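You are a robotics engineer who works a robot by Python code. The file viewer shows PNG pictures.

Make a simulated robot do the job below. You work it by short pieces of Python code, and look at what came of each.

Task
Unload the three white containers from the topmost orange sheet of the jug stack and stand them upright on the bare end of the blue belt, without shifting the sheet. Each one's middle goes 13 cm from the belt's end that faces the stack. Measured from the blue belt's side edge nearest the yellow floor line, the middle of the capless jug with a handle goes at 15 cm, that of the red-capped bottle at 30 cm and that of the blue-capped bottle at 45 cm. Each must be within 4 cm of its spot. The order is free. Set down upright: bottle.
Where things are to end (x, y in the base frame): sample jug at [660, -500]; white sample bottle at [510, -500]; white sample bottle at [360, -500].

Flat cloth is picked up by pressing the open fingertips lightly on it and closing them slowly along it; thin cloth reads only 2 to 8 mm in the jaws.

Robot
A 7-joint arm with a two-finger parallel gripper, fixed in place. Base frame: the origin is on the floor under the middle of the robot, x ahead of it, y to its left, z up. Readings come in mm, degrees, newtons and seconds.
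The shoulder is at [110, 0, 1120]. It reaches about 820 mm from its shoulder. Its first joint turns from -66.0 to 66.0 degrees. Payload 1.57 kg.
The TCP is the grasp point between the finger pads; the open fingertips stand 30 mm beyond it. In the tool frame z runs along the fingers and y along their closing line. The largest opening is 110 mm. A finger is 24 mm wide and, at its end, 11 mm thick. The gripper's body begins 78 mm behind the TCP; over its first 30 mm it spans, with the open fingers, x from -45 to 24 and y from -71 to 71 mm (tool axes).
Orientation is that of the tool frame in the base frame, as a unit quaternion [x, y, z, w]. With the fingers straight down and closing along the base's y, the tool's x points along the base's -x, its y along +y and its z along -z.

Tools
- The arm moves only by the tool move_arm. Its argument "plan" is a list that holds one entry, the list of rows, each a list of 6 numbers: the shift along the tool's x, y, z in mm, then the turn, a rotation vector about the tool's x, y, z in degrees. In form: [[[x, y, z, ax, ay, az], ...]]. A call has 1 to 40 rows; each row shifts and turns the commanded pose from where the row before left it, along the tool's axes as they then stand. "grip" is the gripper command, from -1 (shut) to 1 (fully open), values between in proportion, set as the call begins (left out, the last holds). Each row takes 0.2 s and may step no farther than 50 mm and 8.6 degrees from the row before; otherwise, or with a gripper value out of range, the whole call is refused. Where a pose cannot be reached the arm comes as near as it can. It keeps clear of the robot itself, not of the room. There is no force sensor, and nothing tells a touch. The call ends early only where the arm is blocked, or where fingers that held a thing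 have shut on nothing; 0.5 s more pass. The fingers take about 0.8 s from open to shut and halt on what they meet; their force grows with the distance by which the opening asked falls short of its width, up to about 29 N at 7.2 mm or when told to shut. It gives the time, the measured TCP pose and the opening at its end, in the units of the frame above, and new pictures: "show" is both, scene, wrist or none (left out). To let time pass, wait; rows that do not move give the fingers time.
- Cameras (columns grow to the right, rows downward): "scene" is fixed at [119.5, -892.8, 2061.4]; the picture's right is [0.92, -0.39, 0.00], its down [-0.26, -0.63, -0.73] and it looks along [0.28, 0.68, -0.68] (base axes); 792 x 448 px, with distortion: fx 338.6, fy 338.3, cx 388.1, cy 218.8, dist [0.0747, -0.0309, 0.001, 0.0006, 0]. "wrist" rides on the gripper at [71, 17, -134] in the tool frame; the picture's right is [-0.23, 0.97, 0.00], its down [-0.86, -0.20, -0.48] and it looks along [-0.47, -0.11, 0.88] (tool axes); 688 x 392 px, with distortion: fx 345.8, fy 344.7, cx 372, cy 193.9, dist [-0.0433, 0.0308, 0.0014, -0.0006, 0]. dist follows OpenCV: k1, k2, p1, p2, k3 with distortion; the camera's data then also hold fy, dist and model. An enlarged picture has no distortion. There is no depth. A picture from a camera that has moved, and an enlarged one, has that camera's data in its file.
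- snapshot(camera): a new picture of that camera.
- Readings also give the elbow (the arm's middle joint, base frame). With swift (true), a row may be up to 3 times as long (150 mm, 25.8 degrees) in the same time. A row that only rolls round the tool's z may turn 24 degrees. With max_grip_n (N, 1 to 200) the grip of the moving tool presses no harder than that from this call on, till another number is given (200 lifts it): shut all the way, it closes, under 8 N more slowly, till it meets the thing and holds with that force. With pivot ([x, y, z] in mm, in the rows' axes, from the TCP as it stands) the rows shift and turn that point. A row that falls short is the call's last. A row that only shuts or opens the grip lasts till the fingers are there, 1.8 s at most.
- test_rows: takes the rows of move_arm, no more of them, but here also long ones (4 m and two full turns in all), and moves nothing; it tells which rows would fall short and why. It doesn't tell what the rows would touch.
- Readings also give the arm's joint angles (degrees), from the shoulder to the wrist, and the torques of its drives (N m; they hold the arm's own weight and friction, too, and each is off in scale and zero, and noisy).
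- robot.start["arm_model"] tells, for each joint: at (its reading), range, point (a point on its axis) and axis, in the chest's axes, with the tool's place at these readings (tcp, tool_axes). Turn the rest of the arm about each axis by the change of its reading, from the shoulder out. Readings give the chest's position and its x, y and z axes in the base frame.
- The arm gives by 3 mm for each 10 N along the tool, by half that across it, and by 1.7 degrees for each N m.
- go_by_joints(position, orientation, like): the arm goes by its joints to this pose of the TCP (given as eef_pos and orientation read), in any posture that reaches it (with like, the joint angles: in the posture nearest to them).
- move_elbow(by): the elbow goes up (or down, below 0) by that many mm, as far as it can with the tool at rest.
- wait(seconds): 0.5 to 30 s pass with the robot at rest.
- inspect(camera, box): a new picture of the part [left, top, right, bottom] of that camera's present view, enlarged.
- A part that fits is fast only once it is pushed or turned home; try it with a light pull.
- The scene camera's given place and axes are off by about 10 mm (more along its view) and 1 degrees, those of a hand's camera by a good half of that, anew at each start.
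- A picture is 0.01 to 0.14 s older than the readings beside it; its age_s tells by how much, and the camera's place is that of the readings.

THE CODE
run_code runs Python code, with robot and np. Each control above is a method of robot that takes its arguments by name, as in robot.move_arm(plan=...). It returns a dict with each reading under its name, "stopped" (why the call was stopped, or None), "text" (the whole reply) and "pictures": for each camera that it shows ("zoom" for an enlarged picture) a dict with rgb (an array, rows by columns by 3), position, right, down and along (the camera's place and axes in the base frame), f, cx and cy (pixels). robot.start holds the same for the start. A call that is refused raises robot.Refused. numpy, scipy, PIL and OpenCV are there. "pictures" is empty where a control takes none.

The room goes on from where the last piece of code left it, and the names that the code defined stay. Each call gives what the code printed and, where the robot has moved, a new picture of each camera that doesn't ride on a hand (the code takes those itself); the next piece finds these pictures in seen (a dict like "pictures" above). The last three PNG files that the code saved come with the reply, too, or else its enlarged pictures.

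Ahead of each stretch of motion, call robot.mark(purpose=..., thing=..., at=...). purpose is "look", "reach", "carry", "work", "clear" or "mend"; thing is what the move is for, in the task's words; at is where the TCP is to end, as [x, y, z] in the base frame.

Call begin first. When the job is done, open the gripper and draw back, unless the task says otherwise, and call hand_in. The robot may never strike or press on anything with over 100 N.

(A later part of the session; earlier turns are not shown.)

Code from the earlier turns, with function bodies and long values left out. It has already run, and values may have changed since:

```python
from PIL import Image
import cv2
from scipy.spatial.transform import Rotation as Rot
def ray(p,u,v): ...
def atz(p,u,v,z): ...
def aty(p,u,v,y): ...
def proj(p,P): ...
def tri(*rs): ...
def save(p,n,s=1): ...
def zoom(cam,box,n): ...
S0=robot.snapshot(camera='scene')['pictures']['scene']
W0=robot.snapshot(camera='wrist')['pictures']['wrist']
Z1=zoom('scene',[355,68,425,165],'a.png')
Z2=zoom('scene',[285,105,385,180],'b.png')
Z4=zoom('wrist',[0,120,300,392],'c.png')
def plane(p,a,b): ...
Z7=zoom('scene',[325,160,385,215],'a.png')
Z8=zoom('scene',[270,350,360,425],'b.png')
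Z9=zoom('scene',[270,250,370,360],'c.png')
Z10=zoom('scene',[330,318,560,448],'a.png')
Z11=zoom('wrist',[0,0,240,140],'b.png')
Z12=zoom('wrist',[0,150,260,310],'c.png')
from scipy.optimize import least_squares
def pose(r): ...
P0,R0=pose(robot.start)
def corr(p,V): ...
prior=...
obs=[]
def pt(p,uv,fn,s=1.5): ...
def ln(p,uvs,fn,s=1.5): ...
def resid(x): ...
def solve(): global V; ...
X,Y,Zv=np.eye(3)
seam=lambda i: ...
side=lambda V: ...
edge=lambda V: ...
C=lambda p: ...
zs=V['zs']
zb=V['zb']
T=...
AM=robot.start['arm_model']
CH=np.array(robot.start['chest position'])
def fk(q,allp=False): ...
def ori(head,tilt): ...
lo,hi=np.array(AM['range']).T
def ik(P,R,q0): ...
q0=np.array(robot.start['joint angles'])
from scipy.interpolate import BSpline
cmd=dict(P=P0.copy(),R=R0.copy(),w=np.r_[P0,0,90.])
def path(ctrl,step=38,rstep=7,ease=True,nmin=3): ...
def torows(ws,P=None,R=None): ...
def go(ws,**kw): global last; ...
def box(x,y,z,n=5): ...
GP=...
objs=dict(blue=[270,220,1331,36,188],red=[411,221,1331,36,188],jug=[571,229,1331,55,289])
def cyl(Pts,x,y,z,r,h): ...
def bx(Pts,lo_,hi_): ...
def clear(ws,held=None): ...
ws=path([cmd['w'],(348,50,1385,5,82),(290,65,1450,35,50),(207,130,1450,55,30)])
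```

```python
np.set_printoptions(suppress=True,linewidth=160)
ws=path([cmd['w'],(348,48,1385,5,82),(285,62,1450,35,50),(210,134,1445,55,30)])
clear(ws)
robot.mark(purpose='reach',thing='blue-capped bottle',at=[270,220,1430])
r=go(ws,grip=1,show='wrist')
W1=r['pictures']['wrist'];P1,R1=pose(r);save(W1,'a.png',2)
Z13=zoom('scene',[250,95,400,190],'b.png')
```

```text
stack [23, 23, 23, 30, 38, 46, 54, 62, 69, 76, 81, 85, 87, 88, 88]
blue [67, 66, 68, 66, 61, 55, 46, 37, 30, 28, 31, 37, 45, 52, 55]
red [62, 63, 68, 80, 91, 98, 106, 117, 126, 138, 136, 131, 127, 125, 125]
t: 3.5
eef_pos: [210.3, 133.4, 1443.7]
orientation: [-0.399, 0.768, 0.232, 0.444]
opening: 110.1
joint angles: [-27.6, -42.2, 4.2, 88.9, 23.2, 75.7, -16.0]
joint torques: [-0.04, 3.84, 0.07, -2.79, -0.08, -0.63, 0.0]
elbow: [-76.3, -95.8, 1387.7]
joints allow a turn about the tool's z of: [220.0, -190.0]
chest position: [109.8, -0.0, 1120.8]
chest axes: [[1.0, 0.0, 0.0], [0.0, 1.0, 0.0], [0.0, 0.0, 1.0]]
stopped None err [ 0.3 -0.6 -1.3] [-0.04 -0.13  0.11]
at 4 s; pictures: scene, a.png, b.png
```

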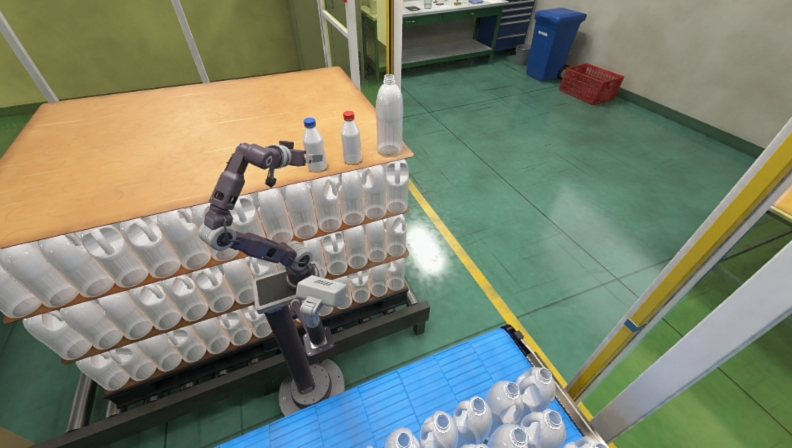

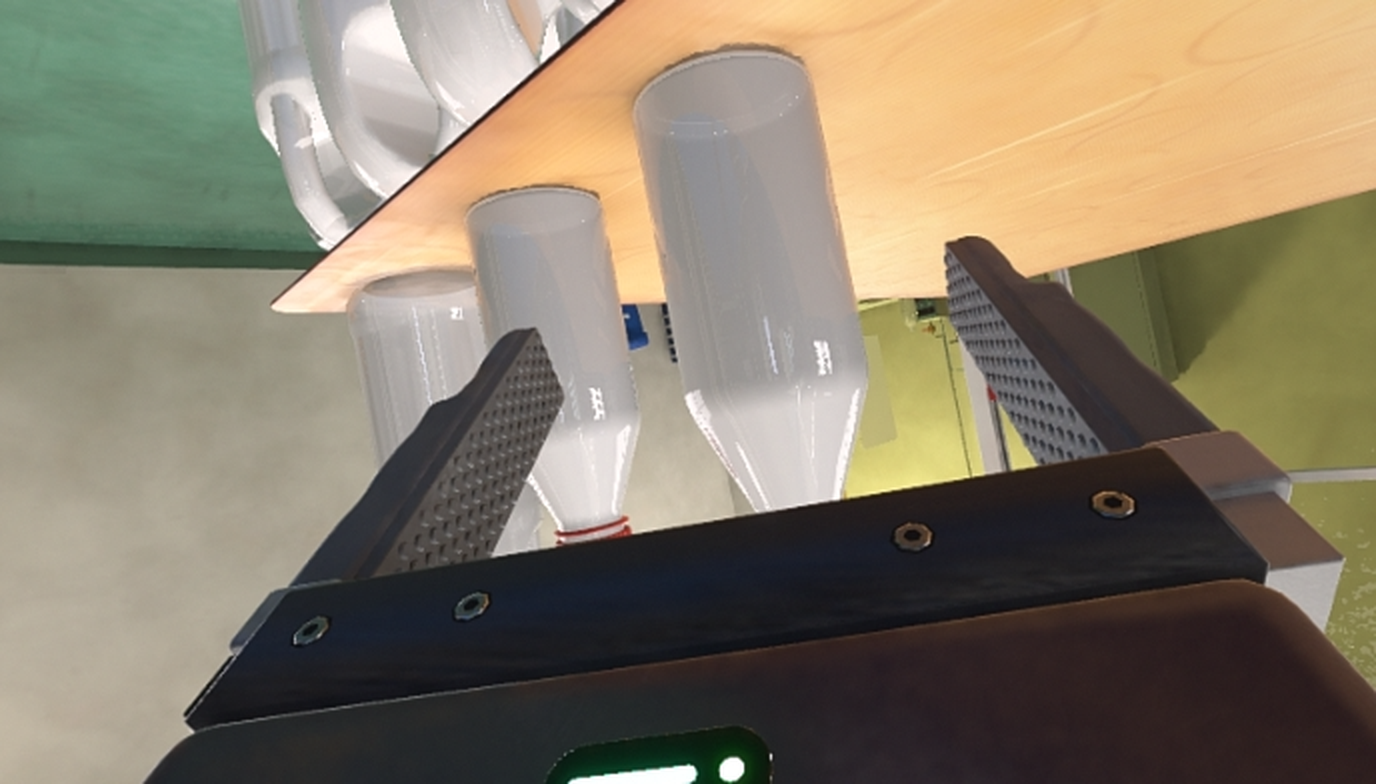

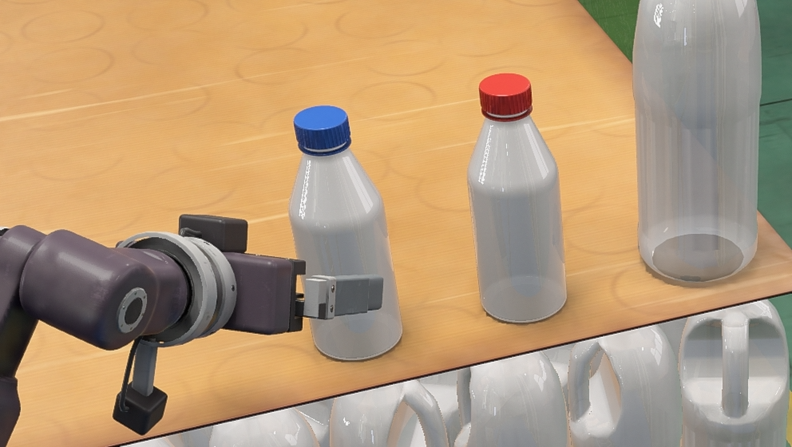

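```python
h=lambda *a:[(u/2-.25,v/2-.25) for u,v in a]
print(proj(C(W1),[P1+R1@np.array(a) for a in [(12,-55,30),(-12,-55,30),(12,55,30),(-12,55,30)]])*2)
print(proj(W1,[P1+R1@np.array(a) for a in [(12,-55,30),(-12,-55,30),(12,55,30),(-12,55,30)]])*2)
prior.update(bx=(270,30),by=(220,30),rx=(411,30),ry=(221,30),jx=(571,30),jy=(229,30),br=(35,5),jr=(53,5),bh=(188,20),jh=(289,20))
pt(W1,h((549,363))[0],lambda V:P1+R1@np.array([0,-55,30]),1);pt(W1,h((946,277))[0],lambda V:P1+R1@np.array([0,55,30]),1)
pt(Z13,(382.5,293),lambda V:P1+R1@np.array([0,-66,30]),2)
ln(W1,h((622,0),(450,149),(290,288)),edge,.7)
ln(W1,h((300,312),(640,303),(930,296)),lambda V:((V['xs'],150,V['zs']),(-V['yaw'],1,0)),2)
ln(W1,h((1080,265),(1370,191)),lambda V:((400,V['yf'],V['zs']),(1,V['yaw'],0)),3)
cy=lambda a,r:(lambda V:((V[a+'x'],V[a+'y'],0),Zv,V[r]))
ln(W1,h((636,130),(682,370),(815,100),(865,360)),cy('b','br'),.7)
ln(W1,h((468,235),(484,330),(604,220),(638,400)),cy('r','br'),1)
ln(W1,h((352,340),(375,460)),cy('j','jr'),1.5)
ln(Z13,[(291,220),(313,335),(385,212),(402,322)],cy('b','br'),1)
ln(Z13,[(469,190),(480,295),(558,180),(566,290)],cy('r','br'),1)
ln(Z13,[(636,150),(639,235),(759,150),(757,235)],cy('j','jr'),1)
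pt(Z13,(321,118),lambda V:(V['bx'],V['by'],V['zs']+V['bh']),1);pt(Z13,(505,85),lambda V:(V['rx'],V['ry'],V['zs']+V['bh']),1);pt(Z1,(392,38),lambda V:(V['jx'],V['jy'],V['zs']+V['jh']),1)
solve()
def overlay(p,n,circles,s=2):
    im=cv2.resize(np.ascontiguousarray(p['rgb']),None,fx=s,fy=s,interpolation=cv2.INTER_CUBIC);a=np.linspace(0,2*np.pi,40)
    for x,y,z,r in circles:
        uv=proj(C(p),np.c_[x+r*np.cos(a),y+r*np.sin(a),np.full(40,z)])
        for u,v in (uv+.5)*s-.5:
            if abs(u)<1e4 and abs(v)<1e4: cv2.circle(im,(int(round(u)),int(round(v))),1,(255,0,255),-1)
    Image.fromarray(im).save(n)
cs=[(V[a+'x'],V[a+'y'],V['zs']+z,r) for a in 'br' for z,r in [(0,V['br']),(120,V['br']),(V['bh'],19)]]+[(V['jx'],V['jy'],V['zs']+z,r) for z,r in [(0,45),(V['jh'],18)]]
overlay(W1,'a.png',cs);overlay(Z13,'b.png',cs)
```

```text
[[537.93404003 312.93372024]
 [567.65181139 388.10661102]
 [947.12747757 228.01643947]
 [954.43595101 313.36704164]]
[[526.85056355 338.08208362]
 [558.68970523 414.09216916]
 [946.15968908 246.03670349]
 [954.72745825 332.51635283]]
wa=1.03±0.23, wb=-0.78±0.12, wc=-0.46±0.14, wx=2.74±0.76, wy=2.58±1.08, wz=-8.30±1.20, sa=0.28±0.18, sb=0.23±0.09, sc=0.91±0.18, sx=-2.80±3.66, sy=-3.32±5.63, sz=0.86±3.53, zb=801.84±5.85, xA=649.31±2.97, ds=152.02±0.97, zs=1328.57±1.82, ye=148.44±1.85, yaw=-0.00±0.00, rb=156.27±2.92, hb=31.83±8.02, xe=812.57±3.81, xs=651.12±3.36, yf=1247.64±16.64, bx=270.92±1.27, by=220.59±1.97, rx=410.75±1.48, ry=219.99±1.68, jx=571.43±2.08, jy=229.74±2.36, br=35.35±0.30, jr=50.63±0.58, bh=190.68±2.00, jh=291.58±2.37
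[ 0.2 -0.1 -0.  -0.1 -0.1 -0.1  0.2 -1.2 -0.6  0.2  0.2  0.1  0.6 -0.8 -0.3  0.   0.3 -0.6  0.5  1.2 -0.4 -0.7 -0.  -0.8 -0.1  0.5  1.1  0.7 -0.5 -0.8 -0.5
 -0.6  0.3  0.5  0.7 -0.4 -0.7 -0.4  0.6 -0.5 -0.1  0.4 -0.3 -0.4 -0.2 -0.2 -0.7  1.  -0.8  1.1 -0.3  1.1  0.3 -0.1 -0.1  0.3  0.6  0.1  0.2  0.1  0.8  0.6
  0.3  0.3 -0.5  0.1 -0.4 -0.3  0.1 -0.4  0.1  0.4 -0.4 -0.   0.4  0.1  0.4 -0.1  0.4 -0.2  0.2  0.  -0.3  0.   0.1  0.1  0.   0.1 -0.2  0.  -0.1  0.4 -0.2
 -0. ]
at 4 s; pictures: a.png, b.png
```

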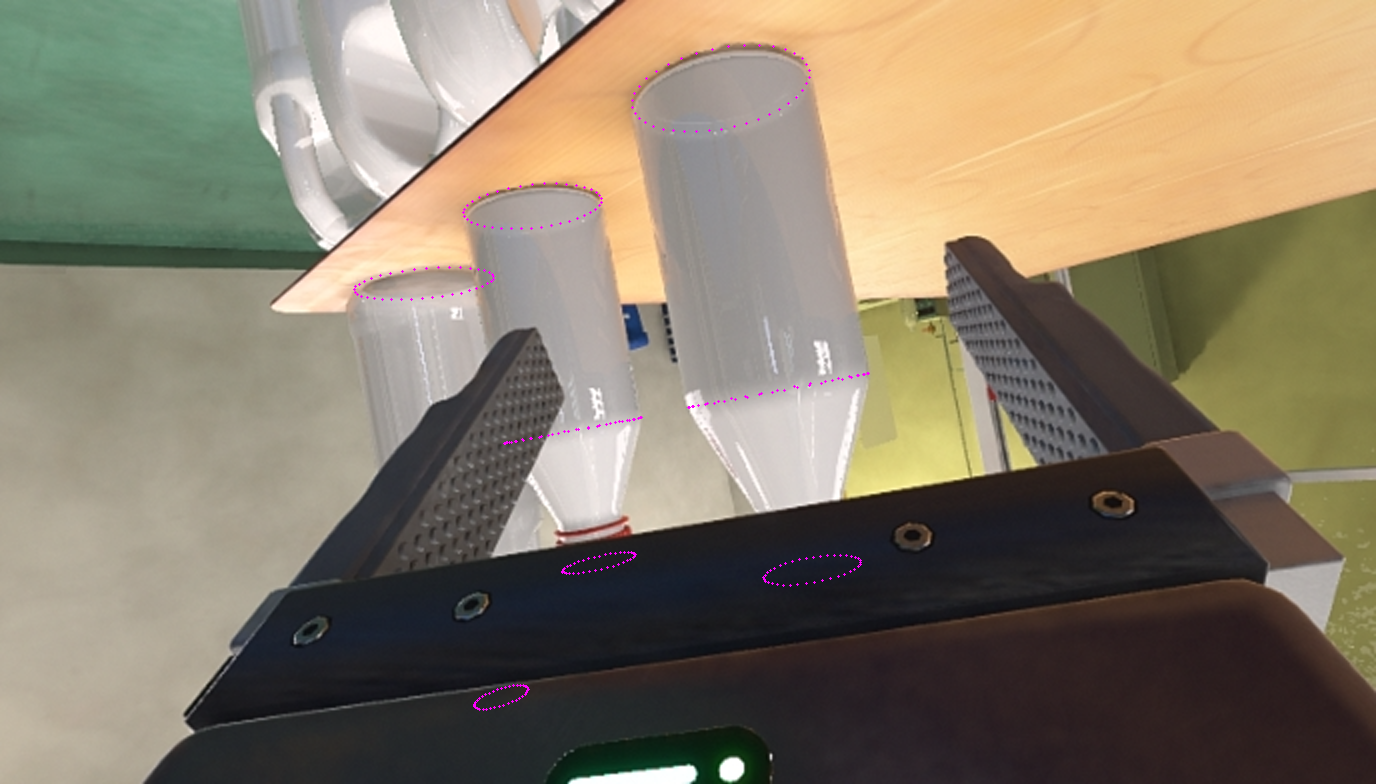

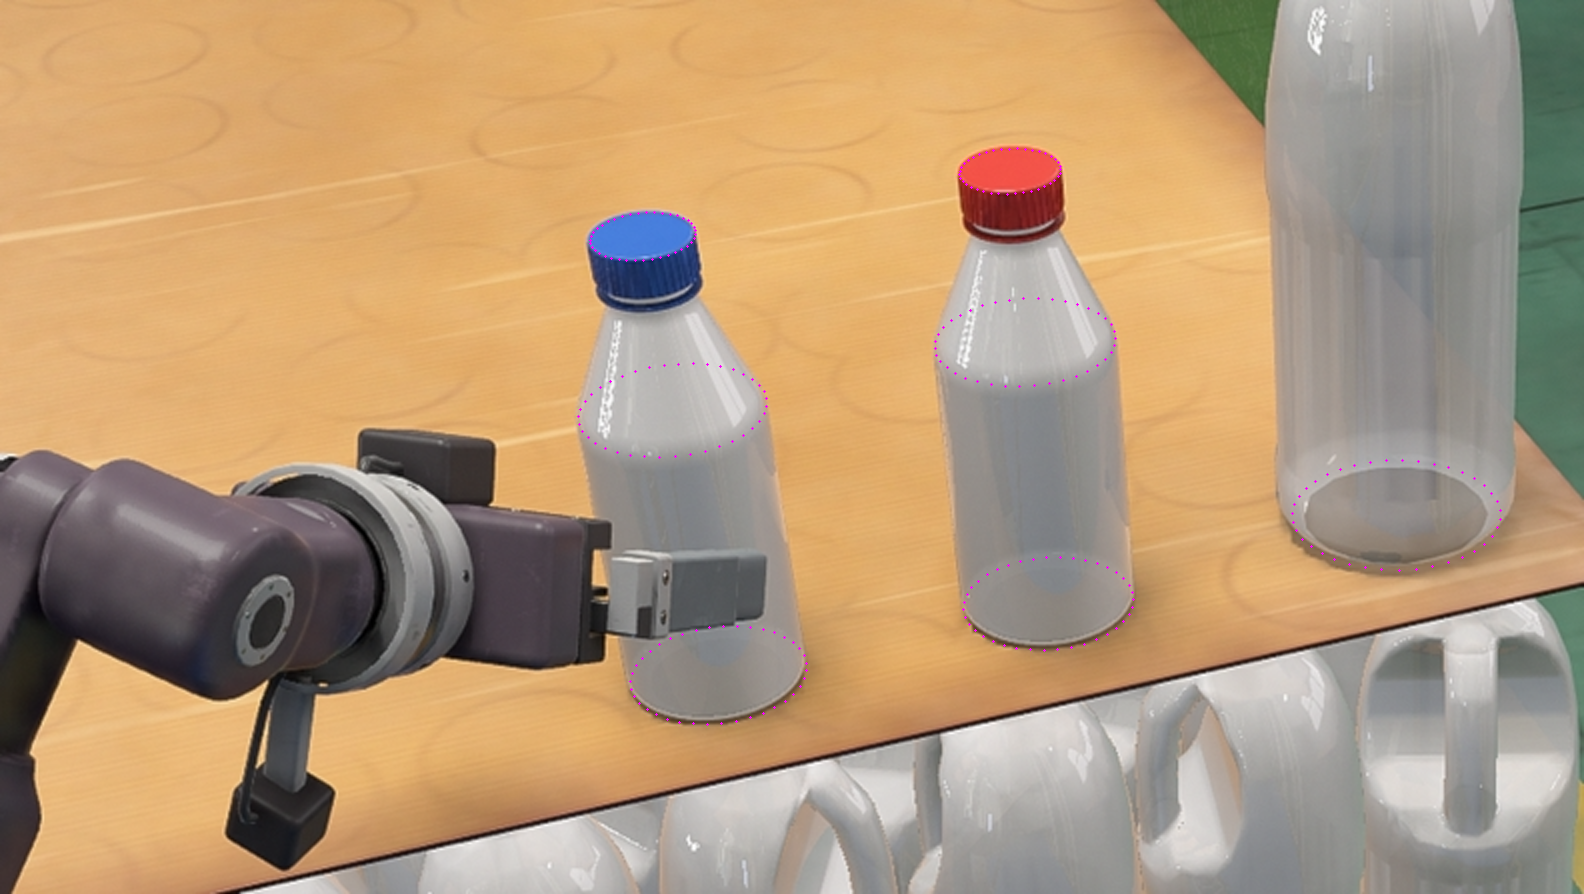

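```python
objs=dict(blue=[271,220.5,1330,36,190],red=[411,220,1330,36,190],jug=[571.5,230,1330,54,291])
ws=path([cmd['w'],(271,220.5,1426,55,30)],step=28)
clear(ws)
r=go(ws)
r=go([cmd['w']],grip=-1,max_grip_n=20,show='wrist')
W2=r['pictures']['wrist'];P2,R2=pose(r);save(W2,'a.png',2)
Z14=zoom('scene',[250,95,400,190],'b.png')
```

```text
stack [87, 84, 80, 76, 72, 70, 69]
blue [50, 39, 25, 19, 19, 18, 17]
red [118, 104, 82, 60, 43, 34, 31]
t: 5.3
eef_pos: [270.1, 218.8, 1425.3]
orientation: [-0.398, 0.769, 0.231, 0.443]
opening: 110.1
joint angles: [-22.1, -31.6, 15.4, 93.2, 24.6, 59.1, -15.9]
joint torques: [-0.26, 0.87, -0.6, -2.95, -0.14, -0.74, -0.04]
elbow: [-34.0, -50.3, 1417.2]
joints allow a turn about the tool's z of: [220.0, -190.0]
chest position: [109.8, -0.0, 1120.8]
chest axes: [[1.0, 0.0, 0.0], [0.0, 1.0, 0.0], [0.0, 0.0, 1.0]]
stopped None err [-0.9 -1.7 -0.7] [0.08 0.03 0.22]
t: 7.2
eef_pos: [270.1, 218.9, 1425.3]
orientation: [-0.398, 0.769, 0.231, 0.443]
opening: 68.7
joint angles: [-22.1, -31.6, 15.4, 93.2, 24.7, 59.1, -15.9]
joint torques: [-0.15, 0.54, -0.72, -3.05, -0.17, -0.71, -0.02]
elbow: [-34.0, -50.3, 1417.2]
joints allow a turn about the tool's z of: [220.0, -190.0]
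chest position: [109.8, -0.0, 1120.8]
chest axes: [[1.0, 0.0, 0.0], [0.0, 1.0, 0.0], [0.0, 0.0, 1.0]]
stopped None err [-0.9 -1.6 -0.7] [0.08 0.03 0.22]
at 7 s; pictures: scene, a.png, b.png
```

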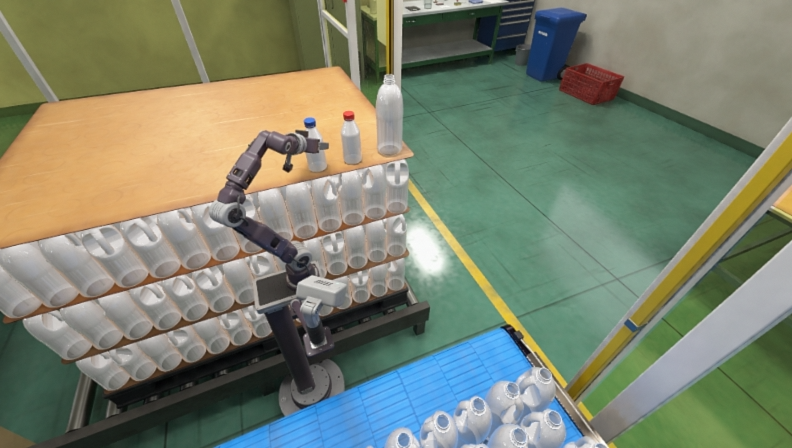

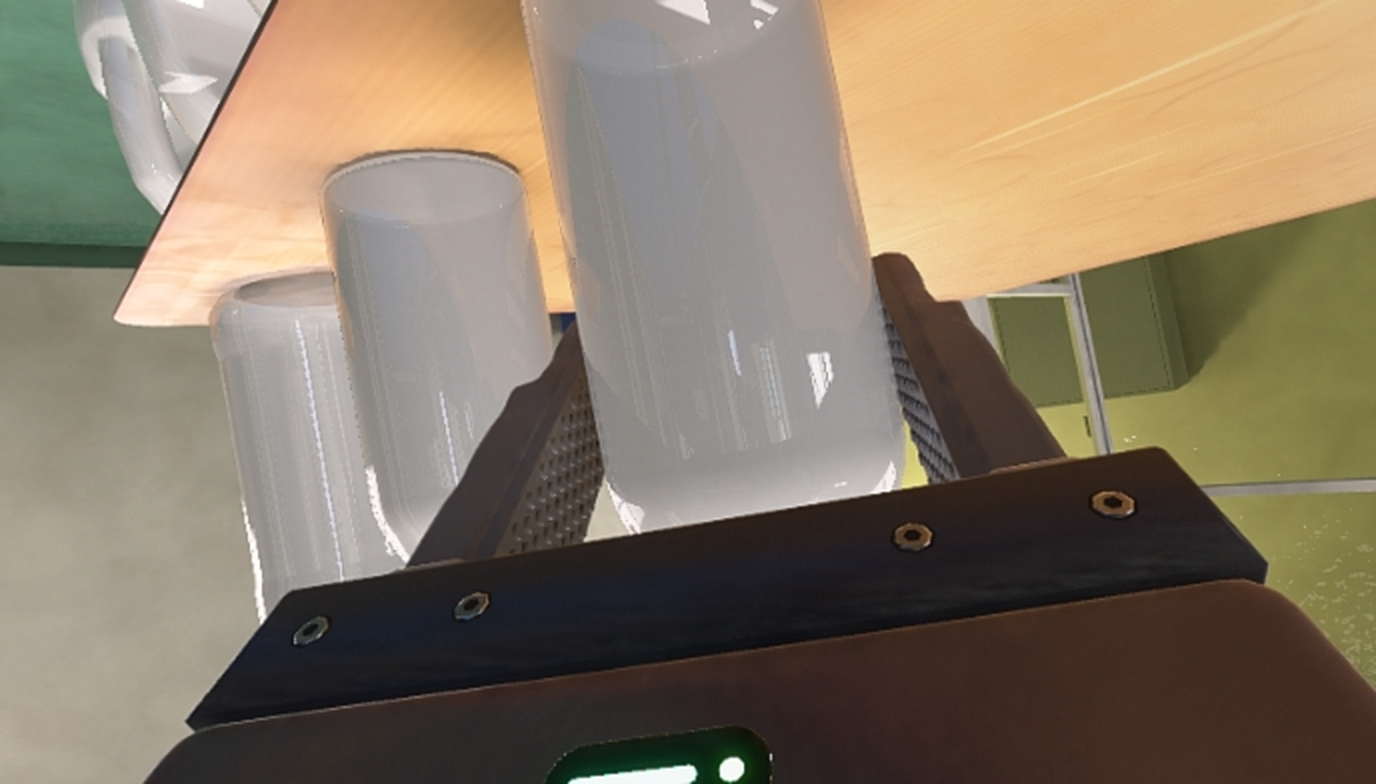

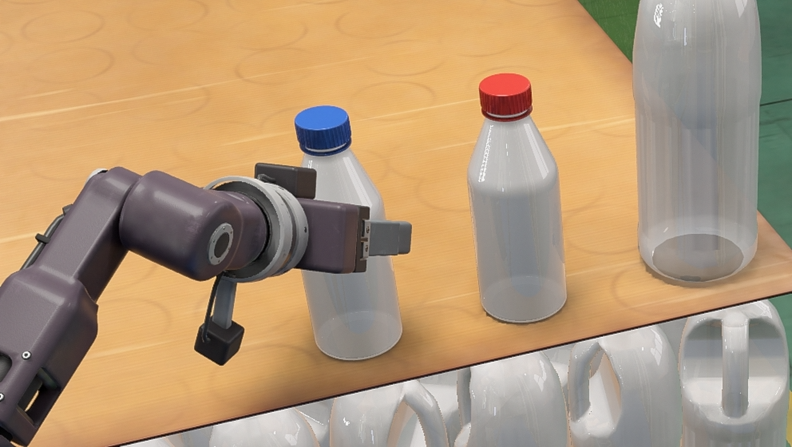

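```python
def sim(ws,q=None,every=2):
    q=np.array(last['joint angles']) if q is None else q
    for i,w in enumerate(ws):
        q,e=ik(w[:3],ori(*w[3:5]),q);pts=fk(q,True)[2]
        L=np.vstack([np.linspace(pts[1],pts[3],12),np.linspace(pts[3],pts[4],4),np.linspace(pts[4],pts[5],10)])
        if i%every==0 or i==len(ws)-1: print(i,w.round(),q.round(),round(e,1),'elb',pts[3].round(),'head',int(bx(L,(60,-350,850),(240,-140,1300))),'stack',int(bx(L,(-700,143,0),(650,1230,1331))))
    return q
ws=path([cmd['w'],(268,216,1475,55,30),(285,160,1485,45,30),(385,40,1470,8,30),(480,-170,1360,-25,30),(470,-380,1170,-47,30),(368,-492,1040,-76,30),(360,-500,935,-80,30)],step=46,rstep=7.5)
print(len(ws));clear(ws,('blue',96));sim(ws)
print(robot.test_rows(plan=[torows(ws)])['text'])
```

```text
27
stack [10, 36, 52, 52, 50, 49, 62, 86, 119, 141, 161, 175, 187, 205, 214, 228, 246, 266, 285, 304, 322, 340, 357, 370, 378, 381, 382]
head [243, 252, 247, 239, 230, 219, 205, 187, 164, 140, 118, 98, 79, 64, 65, 49, 27, 5, 8, 10, 13, 16, 20, 20, 20, 20, 20]
beltjugs [740, 750, 746, 735, 722, 708, 689, 656, 616, 575, 532, 488, 445, 401, 357, 314, 271, 231, 192, 156, 125, 103, 86, 74, 68, 67, 66]
belt [769, 784, 773, 754, 736, 716, 692, 665, 633, 599, 563, 527, 491, 454, 417, 382, 347, 315, 284, 253, 221, 187, 150, 110, 74, 52, 44]
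red [31, 34, 52, 60, 61, 51, 58, 86, 127, 160, 188, 210, 228, 249, 272, 291, 306, 323, 343, 365, 390, 417, 446, 476, 500, 513, 518]
0 [ 270.  219. 1438.   55.   30.] [-22. -31.  15.  90.  24.  61. -15.] 0.0 elb [ -31.  -49. 1424.] head 116 stack 143
2 [ 287.  173. 1479.   46.   30.] [-18. -29.  12.  78.  19.  71. -10.] 0.0 elb [ -25.  -39. 1428.] head 121 stack 143
4 [ 323.  116. 1478.   31.   30.] [-11. -29.  10.  80.  13.  69.  -6.] 0.0 elb [ -31.  -22. 1427.] head 130 stack 143
6 [ 363.   58. 1465.   16.   30.] [ -2. -29.  10.  85.   8.  64.  -3.] 0.0 elb [ -28.   -0. 1429.] head 139 stack 143
8 [ 404.  -11. 1439.    1.   30.] [  7. -26.   9.  92.   3.  54.   1.] 0.0 elb [ -14.   20. 1434.] head 140 stack 129
10 [ 438.  -87. 1400.  -11.   30.] [ 16. -22.   8. 101.  -1.  41.   4.] 0.0 elb [  13.   32. 1442.] head 140 stack 121
12 [ 461. -161. 1353.  -22.   30.] [ 26. -16.   9. 109.  -6.  27.   9.] 0.0 elb [  51.   33. 1451.] head 140 stack 121
14 [ 470. -234. 1298.  -31.   30.] [ 42.  -8.  16. 117. -16.  11.  20.] 0.0 elb [  97.   21. 1457.] head 129 stack 129
16 [ 467. -302. 1238.  -40.   30.] [-39.   8. -76. 123. -20.  -5.  28.] 0.0 elb [ 166.   11. 1453.] head 88 stack 135
18 [ 449. -367. 1176.  -49.   30.] [ -7.  22. -57. 126. -23. -22.  39.] 0.0 elb [ 253.   -6. 1426.] head 71 stack 143
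20 [ 418. -425. 1112.  -61.   30.] [  5.  38. -53. 125. -15. -31.  43.] 0.0 elb [ 327.  -42. 1376.] head 77 stack 143
22 [ 385. -471. 1042.  -71.   30.] [ 13.  54. -50. 121.  -4. -35.  47.] 0.0 elb [ 380.  -83. 1305.] head 79 stack 143
24 [ 364. -496.  966.  -78.   30.] [ 17.  68. -48. 115.   6. -36.  51.] 0.0 elb [ 410. -111. 1227.] head 82 stack 143
26 [ 360. -500.  935.  -80.   30.] [ 17.  74. -47. 112.  10. -36.  52.] 0.0 elb [ 417. -117. 1196.] head 84 stack 143
would fall short: row 17, 18, 19, 20, 21, 22, 23, 24, 25, 26, 27 (row 17: joint 1 at its end (1 is at the shoulder); short by 44.0 mm and 4.0 degrees; another posture of the arm reaches the last pose)
at 7 s; pictures: scene
```

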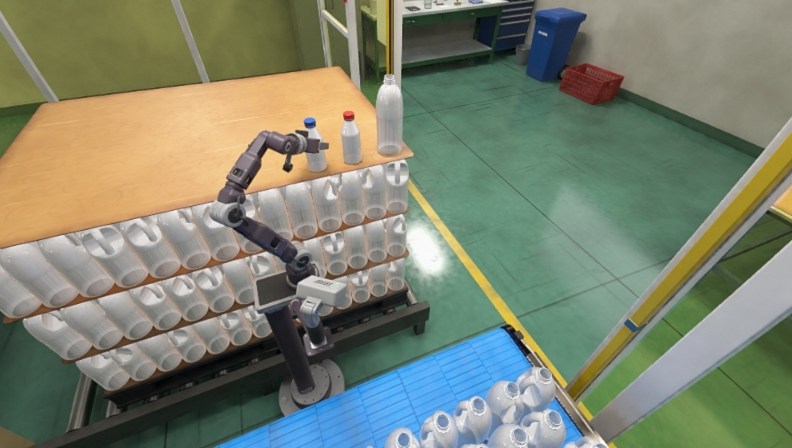

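```python
def pol(az,r,z,dh=0,t=30): return (110+r*np.cos(np.radians(az)),r*np.sin(np.radians(az)),z,az+dh,t)
end=[(365,-496,1020,-78,30),(360,-500,935,-80,30)]
cands={
 'A':[(268,216,1475,55,30),(290,150,1485,42,30),pol(5,380,1460),pol(-18,560,1340),pol(-42,600,1150,-5)],
 'B':[(268,216,1475,55,30),(290,150,1485,42,30),pol(5,420,1440),pol(-10,560,1320),pol(-40,600,1130,-8)],
 'C':[(268,216,1475,55,30),(290,150,1485,42,30),pol(0,340,1460),pol(-25,520,1350),pol(-45,590,1160,-4)],
 'D':[(268,216,1475,55,30),(290,150,1485,42,30),pol(0,360,1460,-5),pol(-22,540,1350,-12),pol(-45,590,1160,-15)],
}
for k,c in cands.items():
    ws=path([cmd['w']]+c+end,step=46,rstep=7.5)
    print(k,len(ws),robot.test_rows(plan=[torows(ws)])['text']);clear(ws,('blue',96));sim(ws,every=3)
```

```text
81, 437, 392, 348, 305, 265, 227, 192, 160, 133, 112, 97, 84, 74, 68, 66, 66]
belt [769, 783, 772, 753, 734, 714, 692, 668, 642, 613, 582, 548, 513, 477, 440, 404, 370, 338, 309, 281, 254, 228, 201, 173, 142, 107, 74, 52, 44]
red [31, 34, 47, 46, 33, 21, 50, 86, 113, 137, 158, 179, 204, 230, 247, 266, 284, 302, 320, 339, 359, 379, 401, 424, 450, 477, 500, 513, 518]
jug [174, 173, 168, 164, 154, 135, 108, 98, 107, 132, 165, 192, 218, 241, 262, 284, 309, 333, 350, 369, 389, 409, 432, 455, 481, 507, 529, 541, 545]
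0 [ 271.  219. 1438.   55.   30.] [-22. -31.  15.  90.  24.  61. -15.] 0.0 elb [ -31.  -49. 1424.] head 116 stack 143
3 [ 321.  144. 1478.   38.   30.] [-15. -28.  10.  79.  16.  69.  -9.] 0.0 elb [ -19.  -29. 1431.] head 125 stack 143
6 [ 427.   63. 1462.   17.   30.] [ -3. -20.   9.  82.   7.  58.  -4.] 0.0 elb [  21.   -0. 1446.] head 139 stack 143
9 [ 523.  -24. 1423.    0.   30.] [ 6. -9.  9. 86. -2. 43.  4.] 0.0 elb [  85.    7. 1457.] head 140 stack 138
12 [ 588. -126. 1363.  -13.   30.] [ 11.   2.   5.  90. -12.  28.  13.] 0.0 elb [ 151.   -6. 1456.] head 136 stack 143
15 [ 603. -235. 1285.  -26.   30.] [  8.  12. -13.  98. -22.  11.  27.] 0.0 elb [ 205.  -19. 1444.] head 129 stack 143
18 [ 565. -335. 1200.  -40.   30.] [  2.  24. -35. 106. -14.  -6.  29.] 0.0 elb [ 267.  -21. 1419.] head 127 stack 143
21 [ 492. -415. 1119.  -56.   30.] [  7.  37. -42. 113.  -4. -19.  30.] 0.0 elb [ 325.  -44. 1377.] head 111 stack 143
24 [ 405. -474. 1033.  -72.   30.] [ 16.  52. -43. 115.   7. -29.  35.] 0.0 elb [ 372.  -92. 1312.] head 89 stack 143
27 [ 361. -499.  943.  -80.   30.] [ 21.  68. -40. 111.  16. -35.  38.] 0.0 elb [ 401. -131. 1229.] head 74 stack 143
28 [ 360. -500.  935.  -80.   30.] [ 21.  69. -39. 110.  17. -36.  39.] 0.0 elb [ 403. -133. 1221.] head 73 stack 143
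B 29 every row is in reach
stack [10, 35, 49, 47, 41, 35, 41, 57, 79, 87, 105, 125, 143, 161, 185, 200, 217, 235, 253, 271, 288, 305, 321, 338, 354, 369, 378, 382, 382]
head [243, 251, 246, 236, 227, 217, 211, 207, 205, 205, 207, 196, 180, 163, 147, 134, 123, 115, 108, 99, 89, 78, 66, 55, 45, 32, 23, 20, 20]
beltjugs [740, 749, 745, 732, 719, 706, 690, 672, 646, 616, 580, 540, 497, 452, 407, 363, 321, 281, 242, 206, 173, 146, 123, 104, 88, 76, 69, 67, 66]
belt [769, 783, 771, 750, 730, 710, 689, 666, 640, 611, 577, 540, 500, 459, 420, 382, 347, 314, 286, 261, 238, 215, 191, 166, 139, 106, 74, 52, 44]
red [31, 34, 46, 39, 21, 13, 46, 77, 98, 117, 134, 156, 182, 205, 222, 240, 258, 278, 300, 322, 345, 369, 393, 419, 446, 476, 499, 513, 518]
jug [174, 173, 165, 158, 142, 119, 89, 74, 80, 104, 133, 158, 184, 208, 231, 256, 285, 310, 329, 351, 374, 397, 422, 449, 476, 505, 528, 541, 545]
0 [ 271.  219. 1438.   55.   30.] [-22. -31.  15.  90.  24.  61. -15.] 0.0 elb [ -31.  -49. 1424.] head 116 stack 143
3 [ 330.  143. 1474.   38.   30.] [-15. -27.  10.  80.  16.  67. -10.] 0.0 elb [ -16.  -28. 1433.] head 126 stack 143
6 [ 445.   73. 1451.   18.   30.] [ -4. -18.  10.  84.   7.  54.  -5.] 0.0 elb [  33.   -0. 1449.] head 139 stack 143
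9 [ 553.    2. 1405.    3.   30.] [ 4. -5. 12. 87. -6. 38.  8.] 0.0 elb [ 107.    6. 1458.] head 140 stack 139
12 [ 618.  -92. 1332.  -10.   30.] [  6.   6.   4.  95. -21.  21.  23.] 0.0 elb [ 170.   -5. 1453.] head 137 stack 143
15 [ 618. -203. 1252.  -24.   30.] [ -9.  15. -29. 105. -28.   2.  37.] 0.0 elb [ 223.    5. 1439.] head 140 stack 139
18 [ 575. -309. 1177.  -40.   30.] [ -8.  28. -44. 111. -17. -12.  37.] 0.0 elb [ 288.    6. 1407.] head 140 stack 138
21 [ 500. -400. 1106.  -56.   30.] [  1.  41. -48. 115.  -7. -23.  39.] 0.0 elb [ 345.  -24. 1362.] head 125 stack 143
24 [ 409. -469. 1030.  -71.   30.] [ 12.  55. -47. 116.   2. -31.  43.] 0.0 elb [ 386.  -79. 1297.] head 99 stack 143
27 [ 361. -499.  944.  -80.   30.] [ 19.  71. -44. 112.  12. -36.  47.] 0.0 elb [ 411. -121. 1214.] head 81 stack 143
28 [ 360. -500.  935.  -80.   30.] [ 19.  72. -44. 111.  13. -36.  47.] 0.0 elb [ 413. -123. 1206.] head 81 stack 143
C 28 every row is in reach
stack [10, 36, 50, 51, 48, 51, 69, 95, 126, 149, 173, 188, 204, 221, 238, 249, 264, 281, 297, 312, 325, 338, 350, 362, 373, 379, 382, 382]
head [243, 251, 246, 237, 226, 214, 200, 186, 173, 162, 151, 142, 138, 140, 133, 113, 94, 79, 71, 65, 58, 50, 43, 37, 28, 22, 20, 20]
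beltjugs [740, 749, 745, 732, 717, 702, 682, 648, 612, 574, 534, 492, 450, 406, 362, 318, 276, 235, 197, 162, 131, 108, 93, 81, 72, 68, 66, 66]
belt [769, 783, 771, 751, 731, 710, 687, 661, 633, 604, 573, 541, 507, 473, 438, 404, 370, 338, 307, 275, 244, 213, 181, 146, 109, 74, 52, 44]
red [31, 34, 51, 55, 50, 41, 60, 99, 135, 161, 184, 203, 226, 253, 270, 288, 306, 324, 342, 361, 381, 402, 425, 450, 478, 500, 513, 518]
0 [ 271.  219. 1438.   55.   30.] [-22. -31.  15.  90.  24.  61. -15.] 0.0 elb [ -31.  -49. 1424.] head 116 stack 143
3 [ 312.  140. 1478.   38.   30.] [-15. -29.  10.  79.  16.  70.  -8.] 0.0 elb [ -26.  -30. 1428.] head 125 stack 143
6 [ 393.   49. 1465.   15.   30.] [ -2. -25.   8.  83.   8.  61.  -4.] 0.0 elb [  -6.   -1. 1438.] head 139 stack 143
9 [ 476.  -54. 1429.   -4.   30.] [  9. -15.   7.  89.  -1.  46.   3.] 0.0 elb [  47.   14. 1452.] head 140 stack 134
12 [ 536. -164. 1371.  -19.   30.] [ 18.  -4.   5.  95. -10.  30.  12.] 0.0 elb [ 114.    1. 1458.] head 140 stack 142
15 [ 554. -274. 1292.  -32.   30.] [ 15.   7. -11. 104. -27.  10.  31.] 0.0 elb [ 176.  -23. 1451.] head 127 stack 143
18 [ 523. -369. 1198.  -46.   30.] [  4.  23. -39. 110. -18.  -9.  33.] 0.0 elb [ 261.  -27. 1421.] head 119 stack 143
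21 [ 453. -441. 1105.  -61.   30.] [ 10.  40. -45. 115.  -5. -23.  35.] 0.0 elb [ 335.  -58. 1366.] head 103 stack 143
24 [ 378. -490. 1000.  -76.   30.] [ 18.  59. -44. 115.   8. -33.  40.] 0.0 elb [ 389. -108. 1277.] head 83 stack 143
27 [ 360. -500.  935.  -80.   30.] [ 20.  70. -41. 111.  15. -36.  42.] 0.0 elb [ 407. -129. 1215.] head 76 stack 143
D 29 every row is in reach
stack [10, 35, 50, 51, 49, 49, 59, 79, 105, 133, 148, 158, 170, 184, 196, 204, 217, 234, 255, 276, 296, 314, 331, 346, 360, 372, 379, 382, 382]
head [243, 251, 247, 239, 231, 221, 211, 202, 194, 188, 183, 178, 176, 177, 166, 150, 135, 122, 111, 104, 95, 84, 72, 59, 45, 30, 22, 20, 20]
beltjugs [740, 749, 746, 735, 722, 711, 695, 668, 636, 601, 564, 525, 484, 442, 398, 354, 312, 272, 235, 199, 165, 135, 112, 96, 83, 73, 68, 66, 66]
belt [769, 783, 772, 754, 736, 717, 697, 676, 651, 624, 595, 564, 531, 497, 462, 426, 392, 360, 330, 300, 270, 241, 211, 179, 145, 108, 74, 52, 44]
red [31, 34, 49, 53, 47, 34, 46, 80, 112, 132, 147, 161, 183, 195, 211, 231, 253, 275, 297, 320, 344, 369, 395, 421, 449, 477, 500, 513, 518]
0 [ 271.  219. 1438.   55.   30.] [-22. -31.  15.  90.  24.  61. -15.] 0.0 elb [ -31.  -49. 1424.] head 116 stack 143
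3 [ 313.  144. 1478.   38.   30.] [-14. -29.  11.  79.  16.  70.  -8.] 0.0 elb [ -25.  -29. 1429.] head 126 stack 143
6 [ 392.   63. 1468.   16.   30.] [ -1. -24.  11.  83.   7.  61.  -1.] 0.0 elb [  -5.    3. 1438.] head 140 stack 141
9 [ 481.  -28. 1438.   -6.   30.] [ 14. -15.  17.  88.  -7.  48.  13.] 0.0 elb [  51.   22. 1452.] head 140 stack 128
12 [ 551. -132. 1385.  -23.   30.] [ 24.  -3.  20.  94. -30.  34.  37.] 0.0 elb [ 121.    5. 1458.] head 140 stack 139
15 [ 575. -241. 1309.  -38.   30.] [ 25.   8.   9. 103. -63.  23.  72.] 0.0 elb [ 177.  -26. 1451.] head 125 stack 143
18 [ 546. -341. 1221.  -51.   30.] [  37.   17.    5.  112. -112.   18.  122.] 0.0 elb [ 209.  -72. 1435.] head 96 stack 143
21 [ 480. -420. 1132.  -63.   30.] [  54.   27.   11.  117. -139.   30.  148.] 0.0 elb [ 217. -139. 1409.] head 49 stack 143
24 [ 400. -477. 1037.  -74.   30.] [  64.   40.   11.  121. -152.   44.  162.] 0.0 elb [ 218. -210. 1362.] head -3 stack 143
27 [ 361. -499.  943.  -80.   30.] [  64.   54.    5.  118. -157.   54.  172.] 2.5 elb [ 239. -259. 1295.] head -36 stack 143
28 [ 360. -500.  935.  -80.   30.] [  64.   56.    5.  118. -157.   55.  172.] 3.4 elb [ 241. -263. 1287.] head -35 stack 143
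at 7 s; pictures: scene
```

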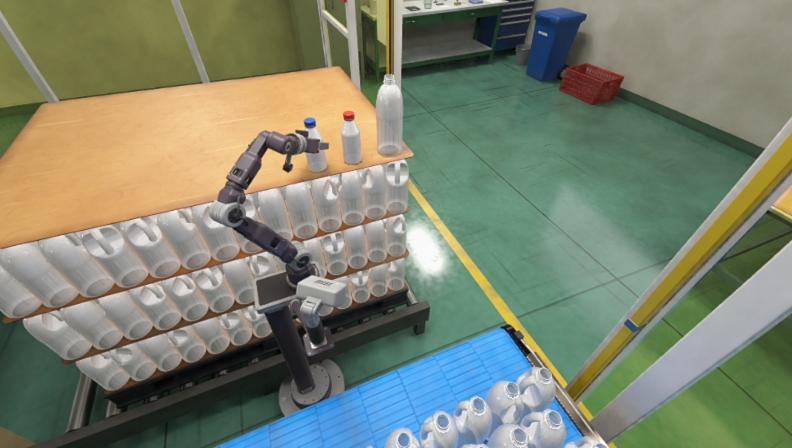

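```python
wsC=path([cmd['w']]+cands['C']+end,step=46,rstep=7.5)
print(robot.test_rows(plan=[torows(wsC)]))
for tgt in [(110,-500,1100,-90,30),(160,-500,935,-80,30)]:
    ex=np.linspace(wsC[-1],tgt,11)[1:]
    print(tgt,robot.test_rows(plan=[torows(np.vstack([wsC,ex]))])['text'])
```

```text
{'stopped': None, 'text': 'every row is in reach', 'every row is in reach': '', 'pictures': {}}
(110, -500, 1100, -90, 30) would fall short: row 38 (row 38: the arm would meet the robot's body; short by 30.0 mm and 1.0 degrees; no clear posture reaches the last pose from here; it does with the tool turned by [0.0, 8.0, -13.0] degrees about the base axes)
(160, -500, 935, -80, 30) every row is in reach
at 7 s; pictures: scene
```

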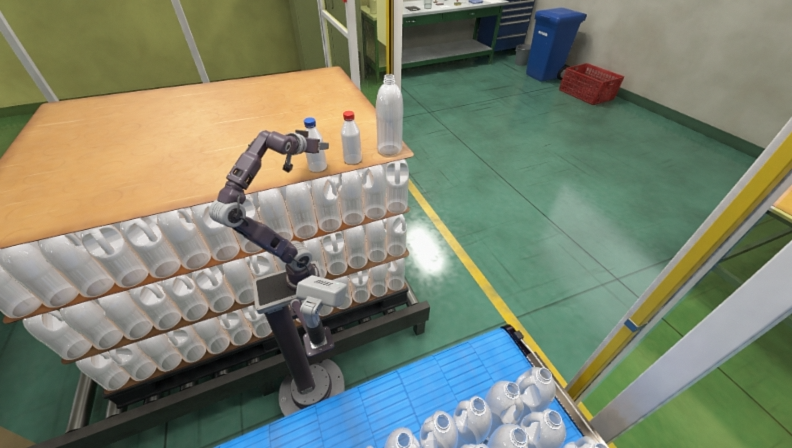

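```python
for uv in [(400,165),(470,190),(375,330),(395,400)]:
  for z in (1300,1250,1200,1150,1100,1050,1000,950,900,850,800):
    p=atz(C(Z9),*uv,z)
    if p[1]>-100 or p[1]<-420: continue
    ex=np.array([(400,-300,1250,-50,90),(p[0],min(p[1],-280),1280,-70,90),(*p,-70,90)])
    print(uv,p.round(),robot.test_rows(plan=[torows(np.vstack([wsC[:18],ex]))])['text'][:170])
```

```text
(400, 165) [ 149. -321. 1300.] would fall short: row 21 (row 21: the arm would meet the robot's body; short by 4.0 mm and 0.0 degrees; no clear posture reaches the last pose from here; it does with the
(400, 165) [ 151. -284. 1250.] every row is in reach
(400, 165) [ 153. -246. 1200.] every row is in reach
(400, 165) [ 155. -208. 1150.] every row is in reach
(400, 165) [ 157. -171. 1100.] every row is in reach
(400, 165) [ 159. -133. 1050.] would fall short: row 21 (row 21: joint 4 at its end (1 is at the shoulder); short by 18.0 mm and 0.0 degrees; another posture of the arm reaches the last pose)
(470, 190) [ 186. -358. 1300.] would fall short: row 20, 21 (row 20: the arm would meet the robot's body; short by 26.0 mm and 2.0 degrees; no clear posture reaches the last pose from here; it does wit
(470, 190) [ 191. -322. 1250.] every row is in reach
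(470, 190) [ 195. -287. 1200.] every row is in reach
(470, 190) [ 200. -252. 1150.] every row is in reach
(470, 190) [ 205. -216. 1100.] every row is in reach
(470, 190) [ 209. -181. 1050.] every row is in reach
(470, 190) [ 214. -146. 1000.] every row is in reach
(470, 190) [ 218. -110.  950.] would fall short: row 21 (row 21: joint 4 at its end (1 is at the shoulder); short by 91.0 mm and 0.0 degrees; no clear posture reaches the last pose from here; it does w
(375, 330) [ 106. -401. 1250.] would fall short: row 20, 21 (row 20: the arm would meet the robot's body; short by 119.0 mm and 8.0 degrees; no clear posture reaches the last pose from here; it does wi
(375, 330) [ 106. -371. 1200.] would fall short: row 20, 21 (row 20: the arm would meet the robot's body; short by 98.0 mm and 7.0 degrees; no clear posture reaches the last pose from here; it does wit
(375, 330) [ 105. -341. 1150.] would fall short: row 20, 21 (row 20: the arm would meet the robot's body; short by 77.0 mm and 5.0 degrees; no clear posture reaches the last pose from here; it does wit
(375, 330) [ 104. -310. 1100.] would fall short: row 21 (row 21: the arm would meet the robot's body; short by 123.0 mm and 0.0 degrees; no clear posture reaches the last pose from here)
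(375, 330) [ 104. -280. 1050.] would fall short: row 21 (row 21: the arm would meet the robot's body; short by 159.0 mm and 0.0 degrees; no clear posture reaches the last pose from here)
(375, 330) [ 103. -249. 1000.] would fall short: row 21 (row 21: the arm would meet the robot's body; short by 204.0 mm and 0.0 degrees; no clear posture reaches the last pose from here; it does with t
(375, 330) [ 102. -219.  950.] would fall short: row 21 (row 21: the arm would meet the robot's body; short by 251.0 mm and 0.0 degrees; no clear posture reaches the last pose from here; it does with t
(375, 330) [ 102. -188.  900.] would fall short: row 21 (row 21: the arm would meet the robot's body; short by 302.0 mm and 0.0 degrees; no clear posture reaches the last pose from here; it does with t
(375, 330) [ 101. -158.  850.] would fall short: row 21 (row 21: the arm would meet the robot's body; short by 354.0 mm and 0.0 degrees; no clear posture reaches the last pose from here; it does with t
(375, 330) [ 100. -127.  800.] would fall short: row 21 (row 21: the arm would meet the robot's body; short by 406.0 mm and 0.0 degrees; no clear posture reaches the last pose from here; it does with t
(395, 400) [ 106. -397. 1150.] would fall short: row 20, 21 (row 20: the arm would meet the robot's body; short by 116.0 mm and 8.0 degrees; no clear posture reaches the last pose from here)
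(395, 400) [ 105. -370. 1100.] would fall short: row 20, 21 (row 20: the arm would meet the robot's body; short by 98.0 mm and 7.0 degrees; no clear posture reaches the last pose from here)
(395, 400) [ 105. -343. 1050.] would fall short: row 20, 21 (row 20: the arm would meet the robot's body; short by 78.0 mm and 5.0 degrees; no clear posture reaches the last pose from here; it does wit
(395, 400) [ 104. -315. 1000.] would fall short: row 21 (row 21: the arm would meet the robot's body; short by 153.0 mm and 0.0 degrees; no clear posture reaches the last pose from here; it does with t
(395, 400) [ 103. -288.  950.] would fall short: row 21 (row 21: the arm would meet the robot's body; short by 262.0 mm and 0.0 degrees; no clear posture reaches the last pose from here; it does with t
(395, 400) [ 103. -261.  900.] would fall short: row 21 (row 21: the arm would meet the robot's body; short by 306.0 mm and 0.0 degrees; no clear posture reaches the last pose from here; it does with t
(395, 400) [ 102. -233.  850.] would fall short: row 21 (row 21: the arm would meet the robot's body; short by 354.0 mm and 0.0 degrees; no clear posture reaches the last pose from here; it does with t
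(395, 400) [ 102. -206.  800.] would fall short: row 21 (row 21: the arm would meet the robot's body; short by 404.0 mm and 0.0 degrees; no clear posture reaches the last pose from here; it does with t
at 7 s; pictures: scene
```

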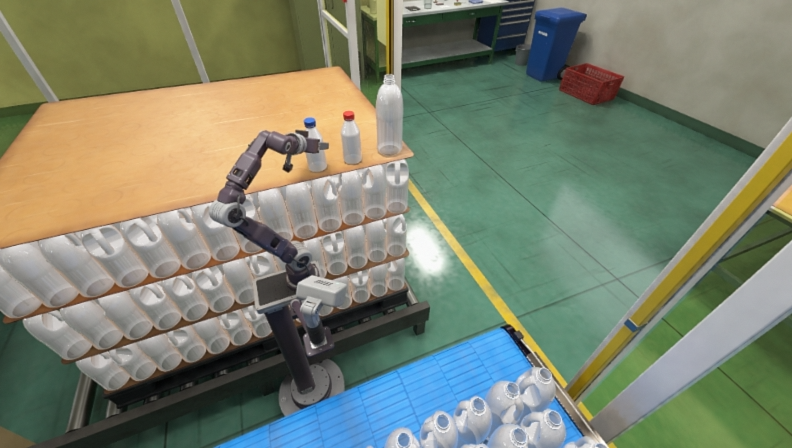

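```python
robot.mark(purpose='carry',thing='blue-capped bottle',at=[360,-500,896])
r=go(wsC,show='wrist')
W3=r['pictures']['wrist'];P3,R3=pose(r);save(W3,'a.png',2)
Z15=zoom('scene',[360,340,500,448],'b.png')
```

```text
t: 13.2
eef_pos: [360.1, -500.3, 931.7]
orientation: [0.558, 0.663, -0.32, 0.383]
opening: 68.7
joint angles: [16.4, 75.7, -48.6, 112.2, 7.1, -36.9, 56.9]
joint torques: [0.06, -13.16, -4.48, -0.58, 0.33, -0.43, -0.04]
elbow: [422.4, -111.8, 1184.6]
joints allow a turn about the tool's z of: [200.0, -300.0]
chest position: [109.8, -0.0, 1120.8]
chest axes: [[1.0, 0.0, 0.0], [0.0, 1.0, 0.0], [0.0, 0.0, 1.0]]
stopped None err [ 0.1 -0.3 -3.3] [-0.03  0.12  0.19]
at 13 s; pictures: scene, a.png, b.png
```

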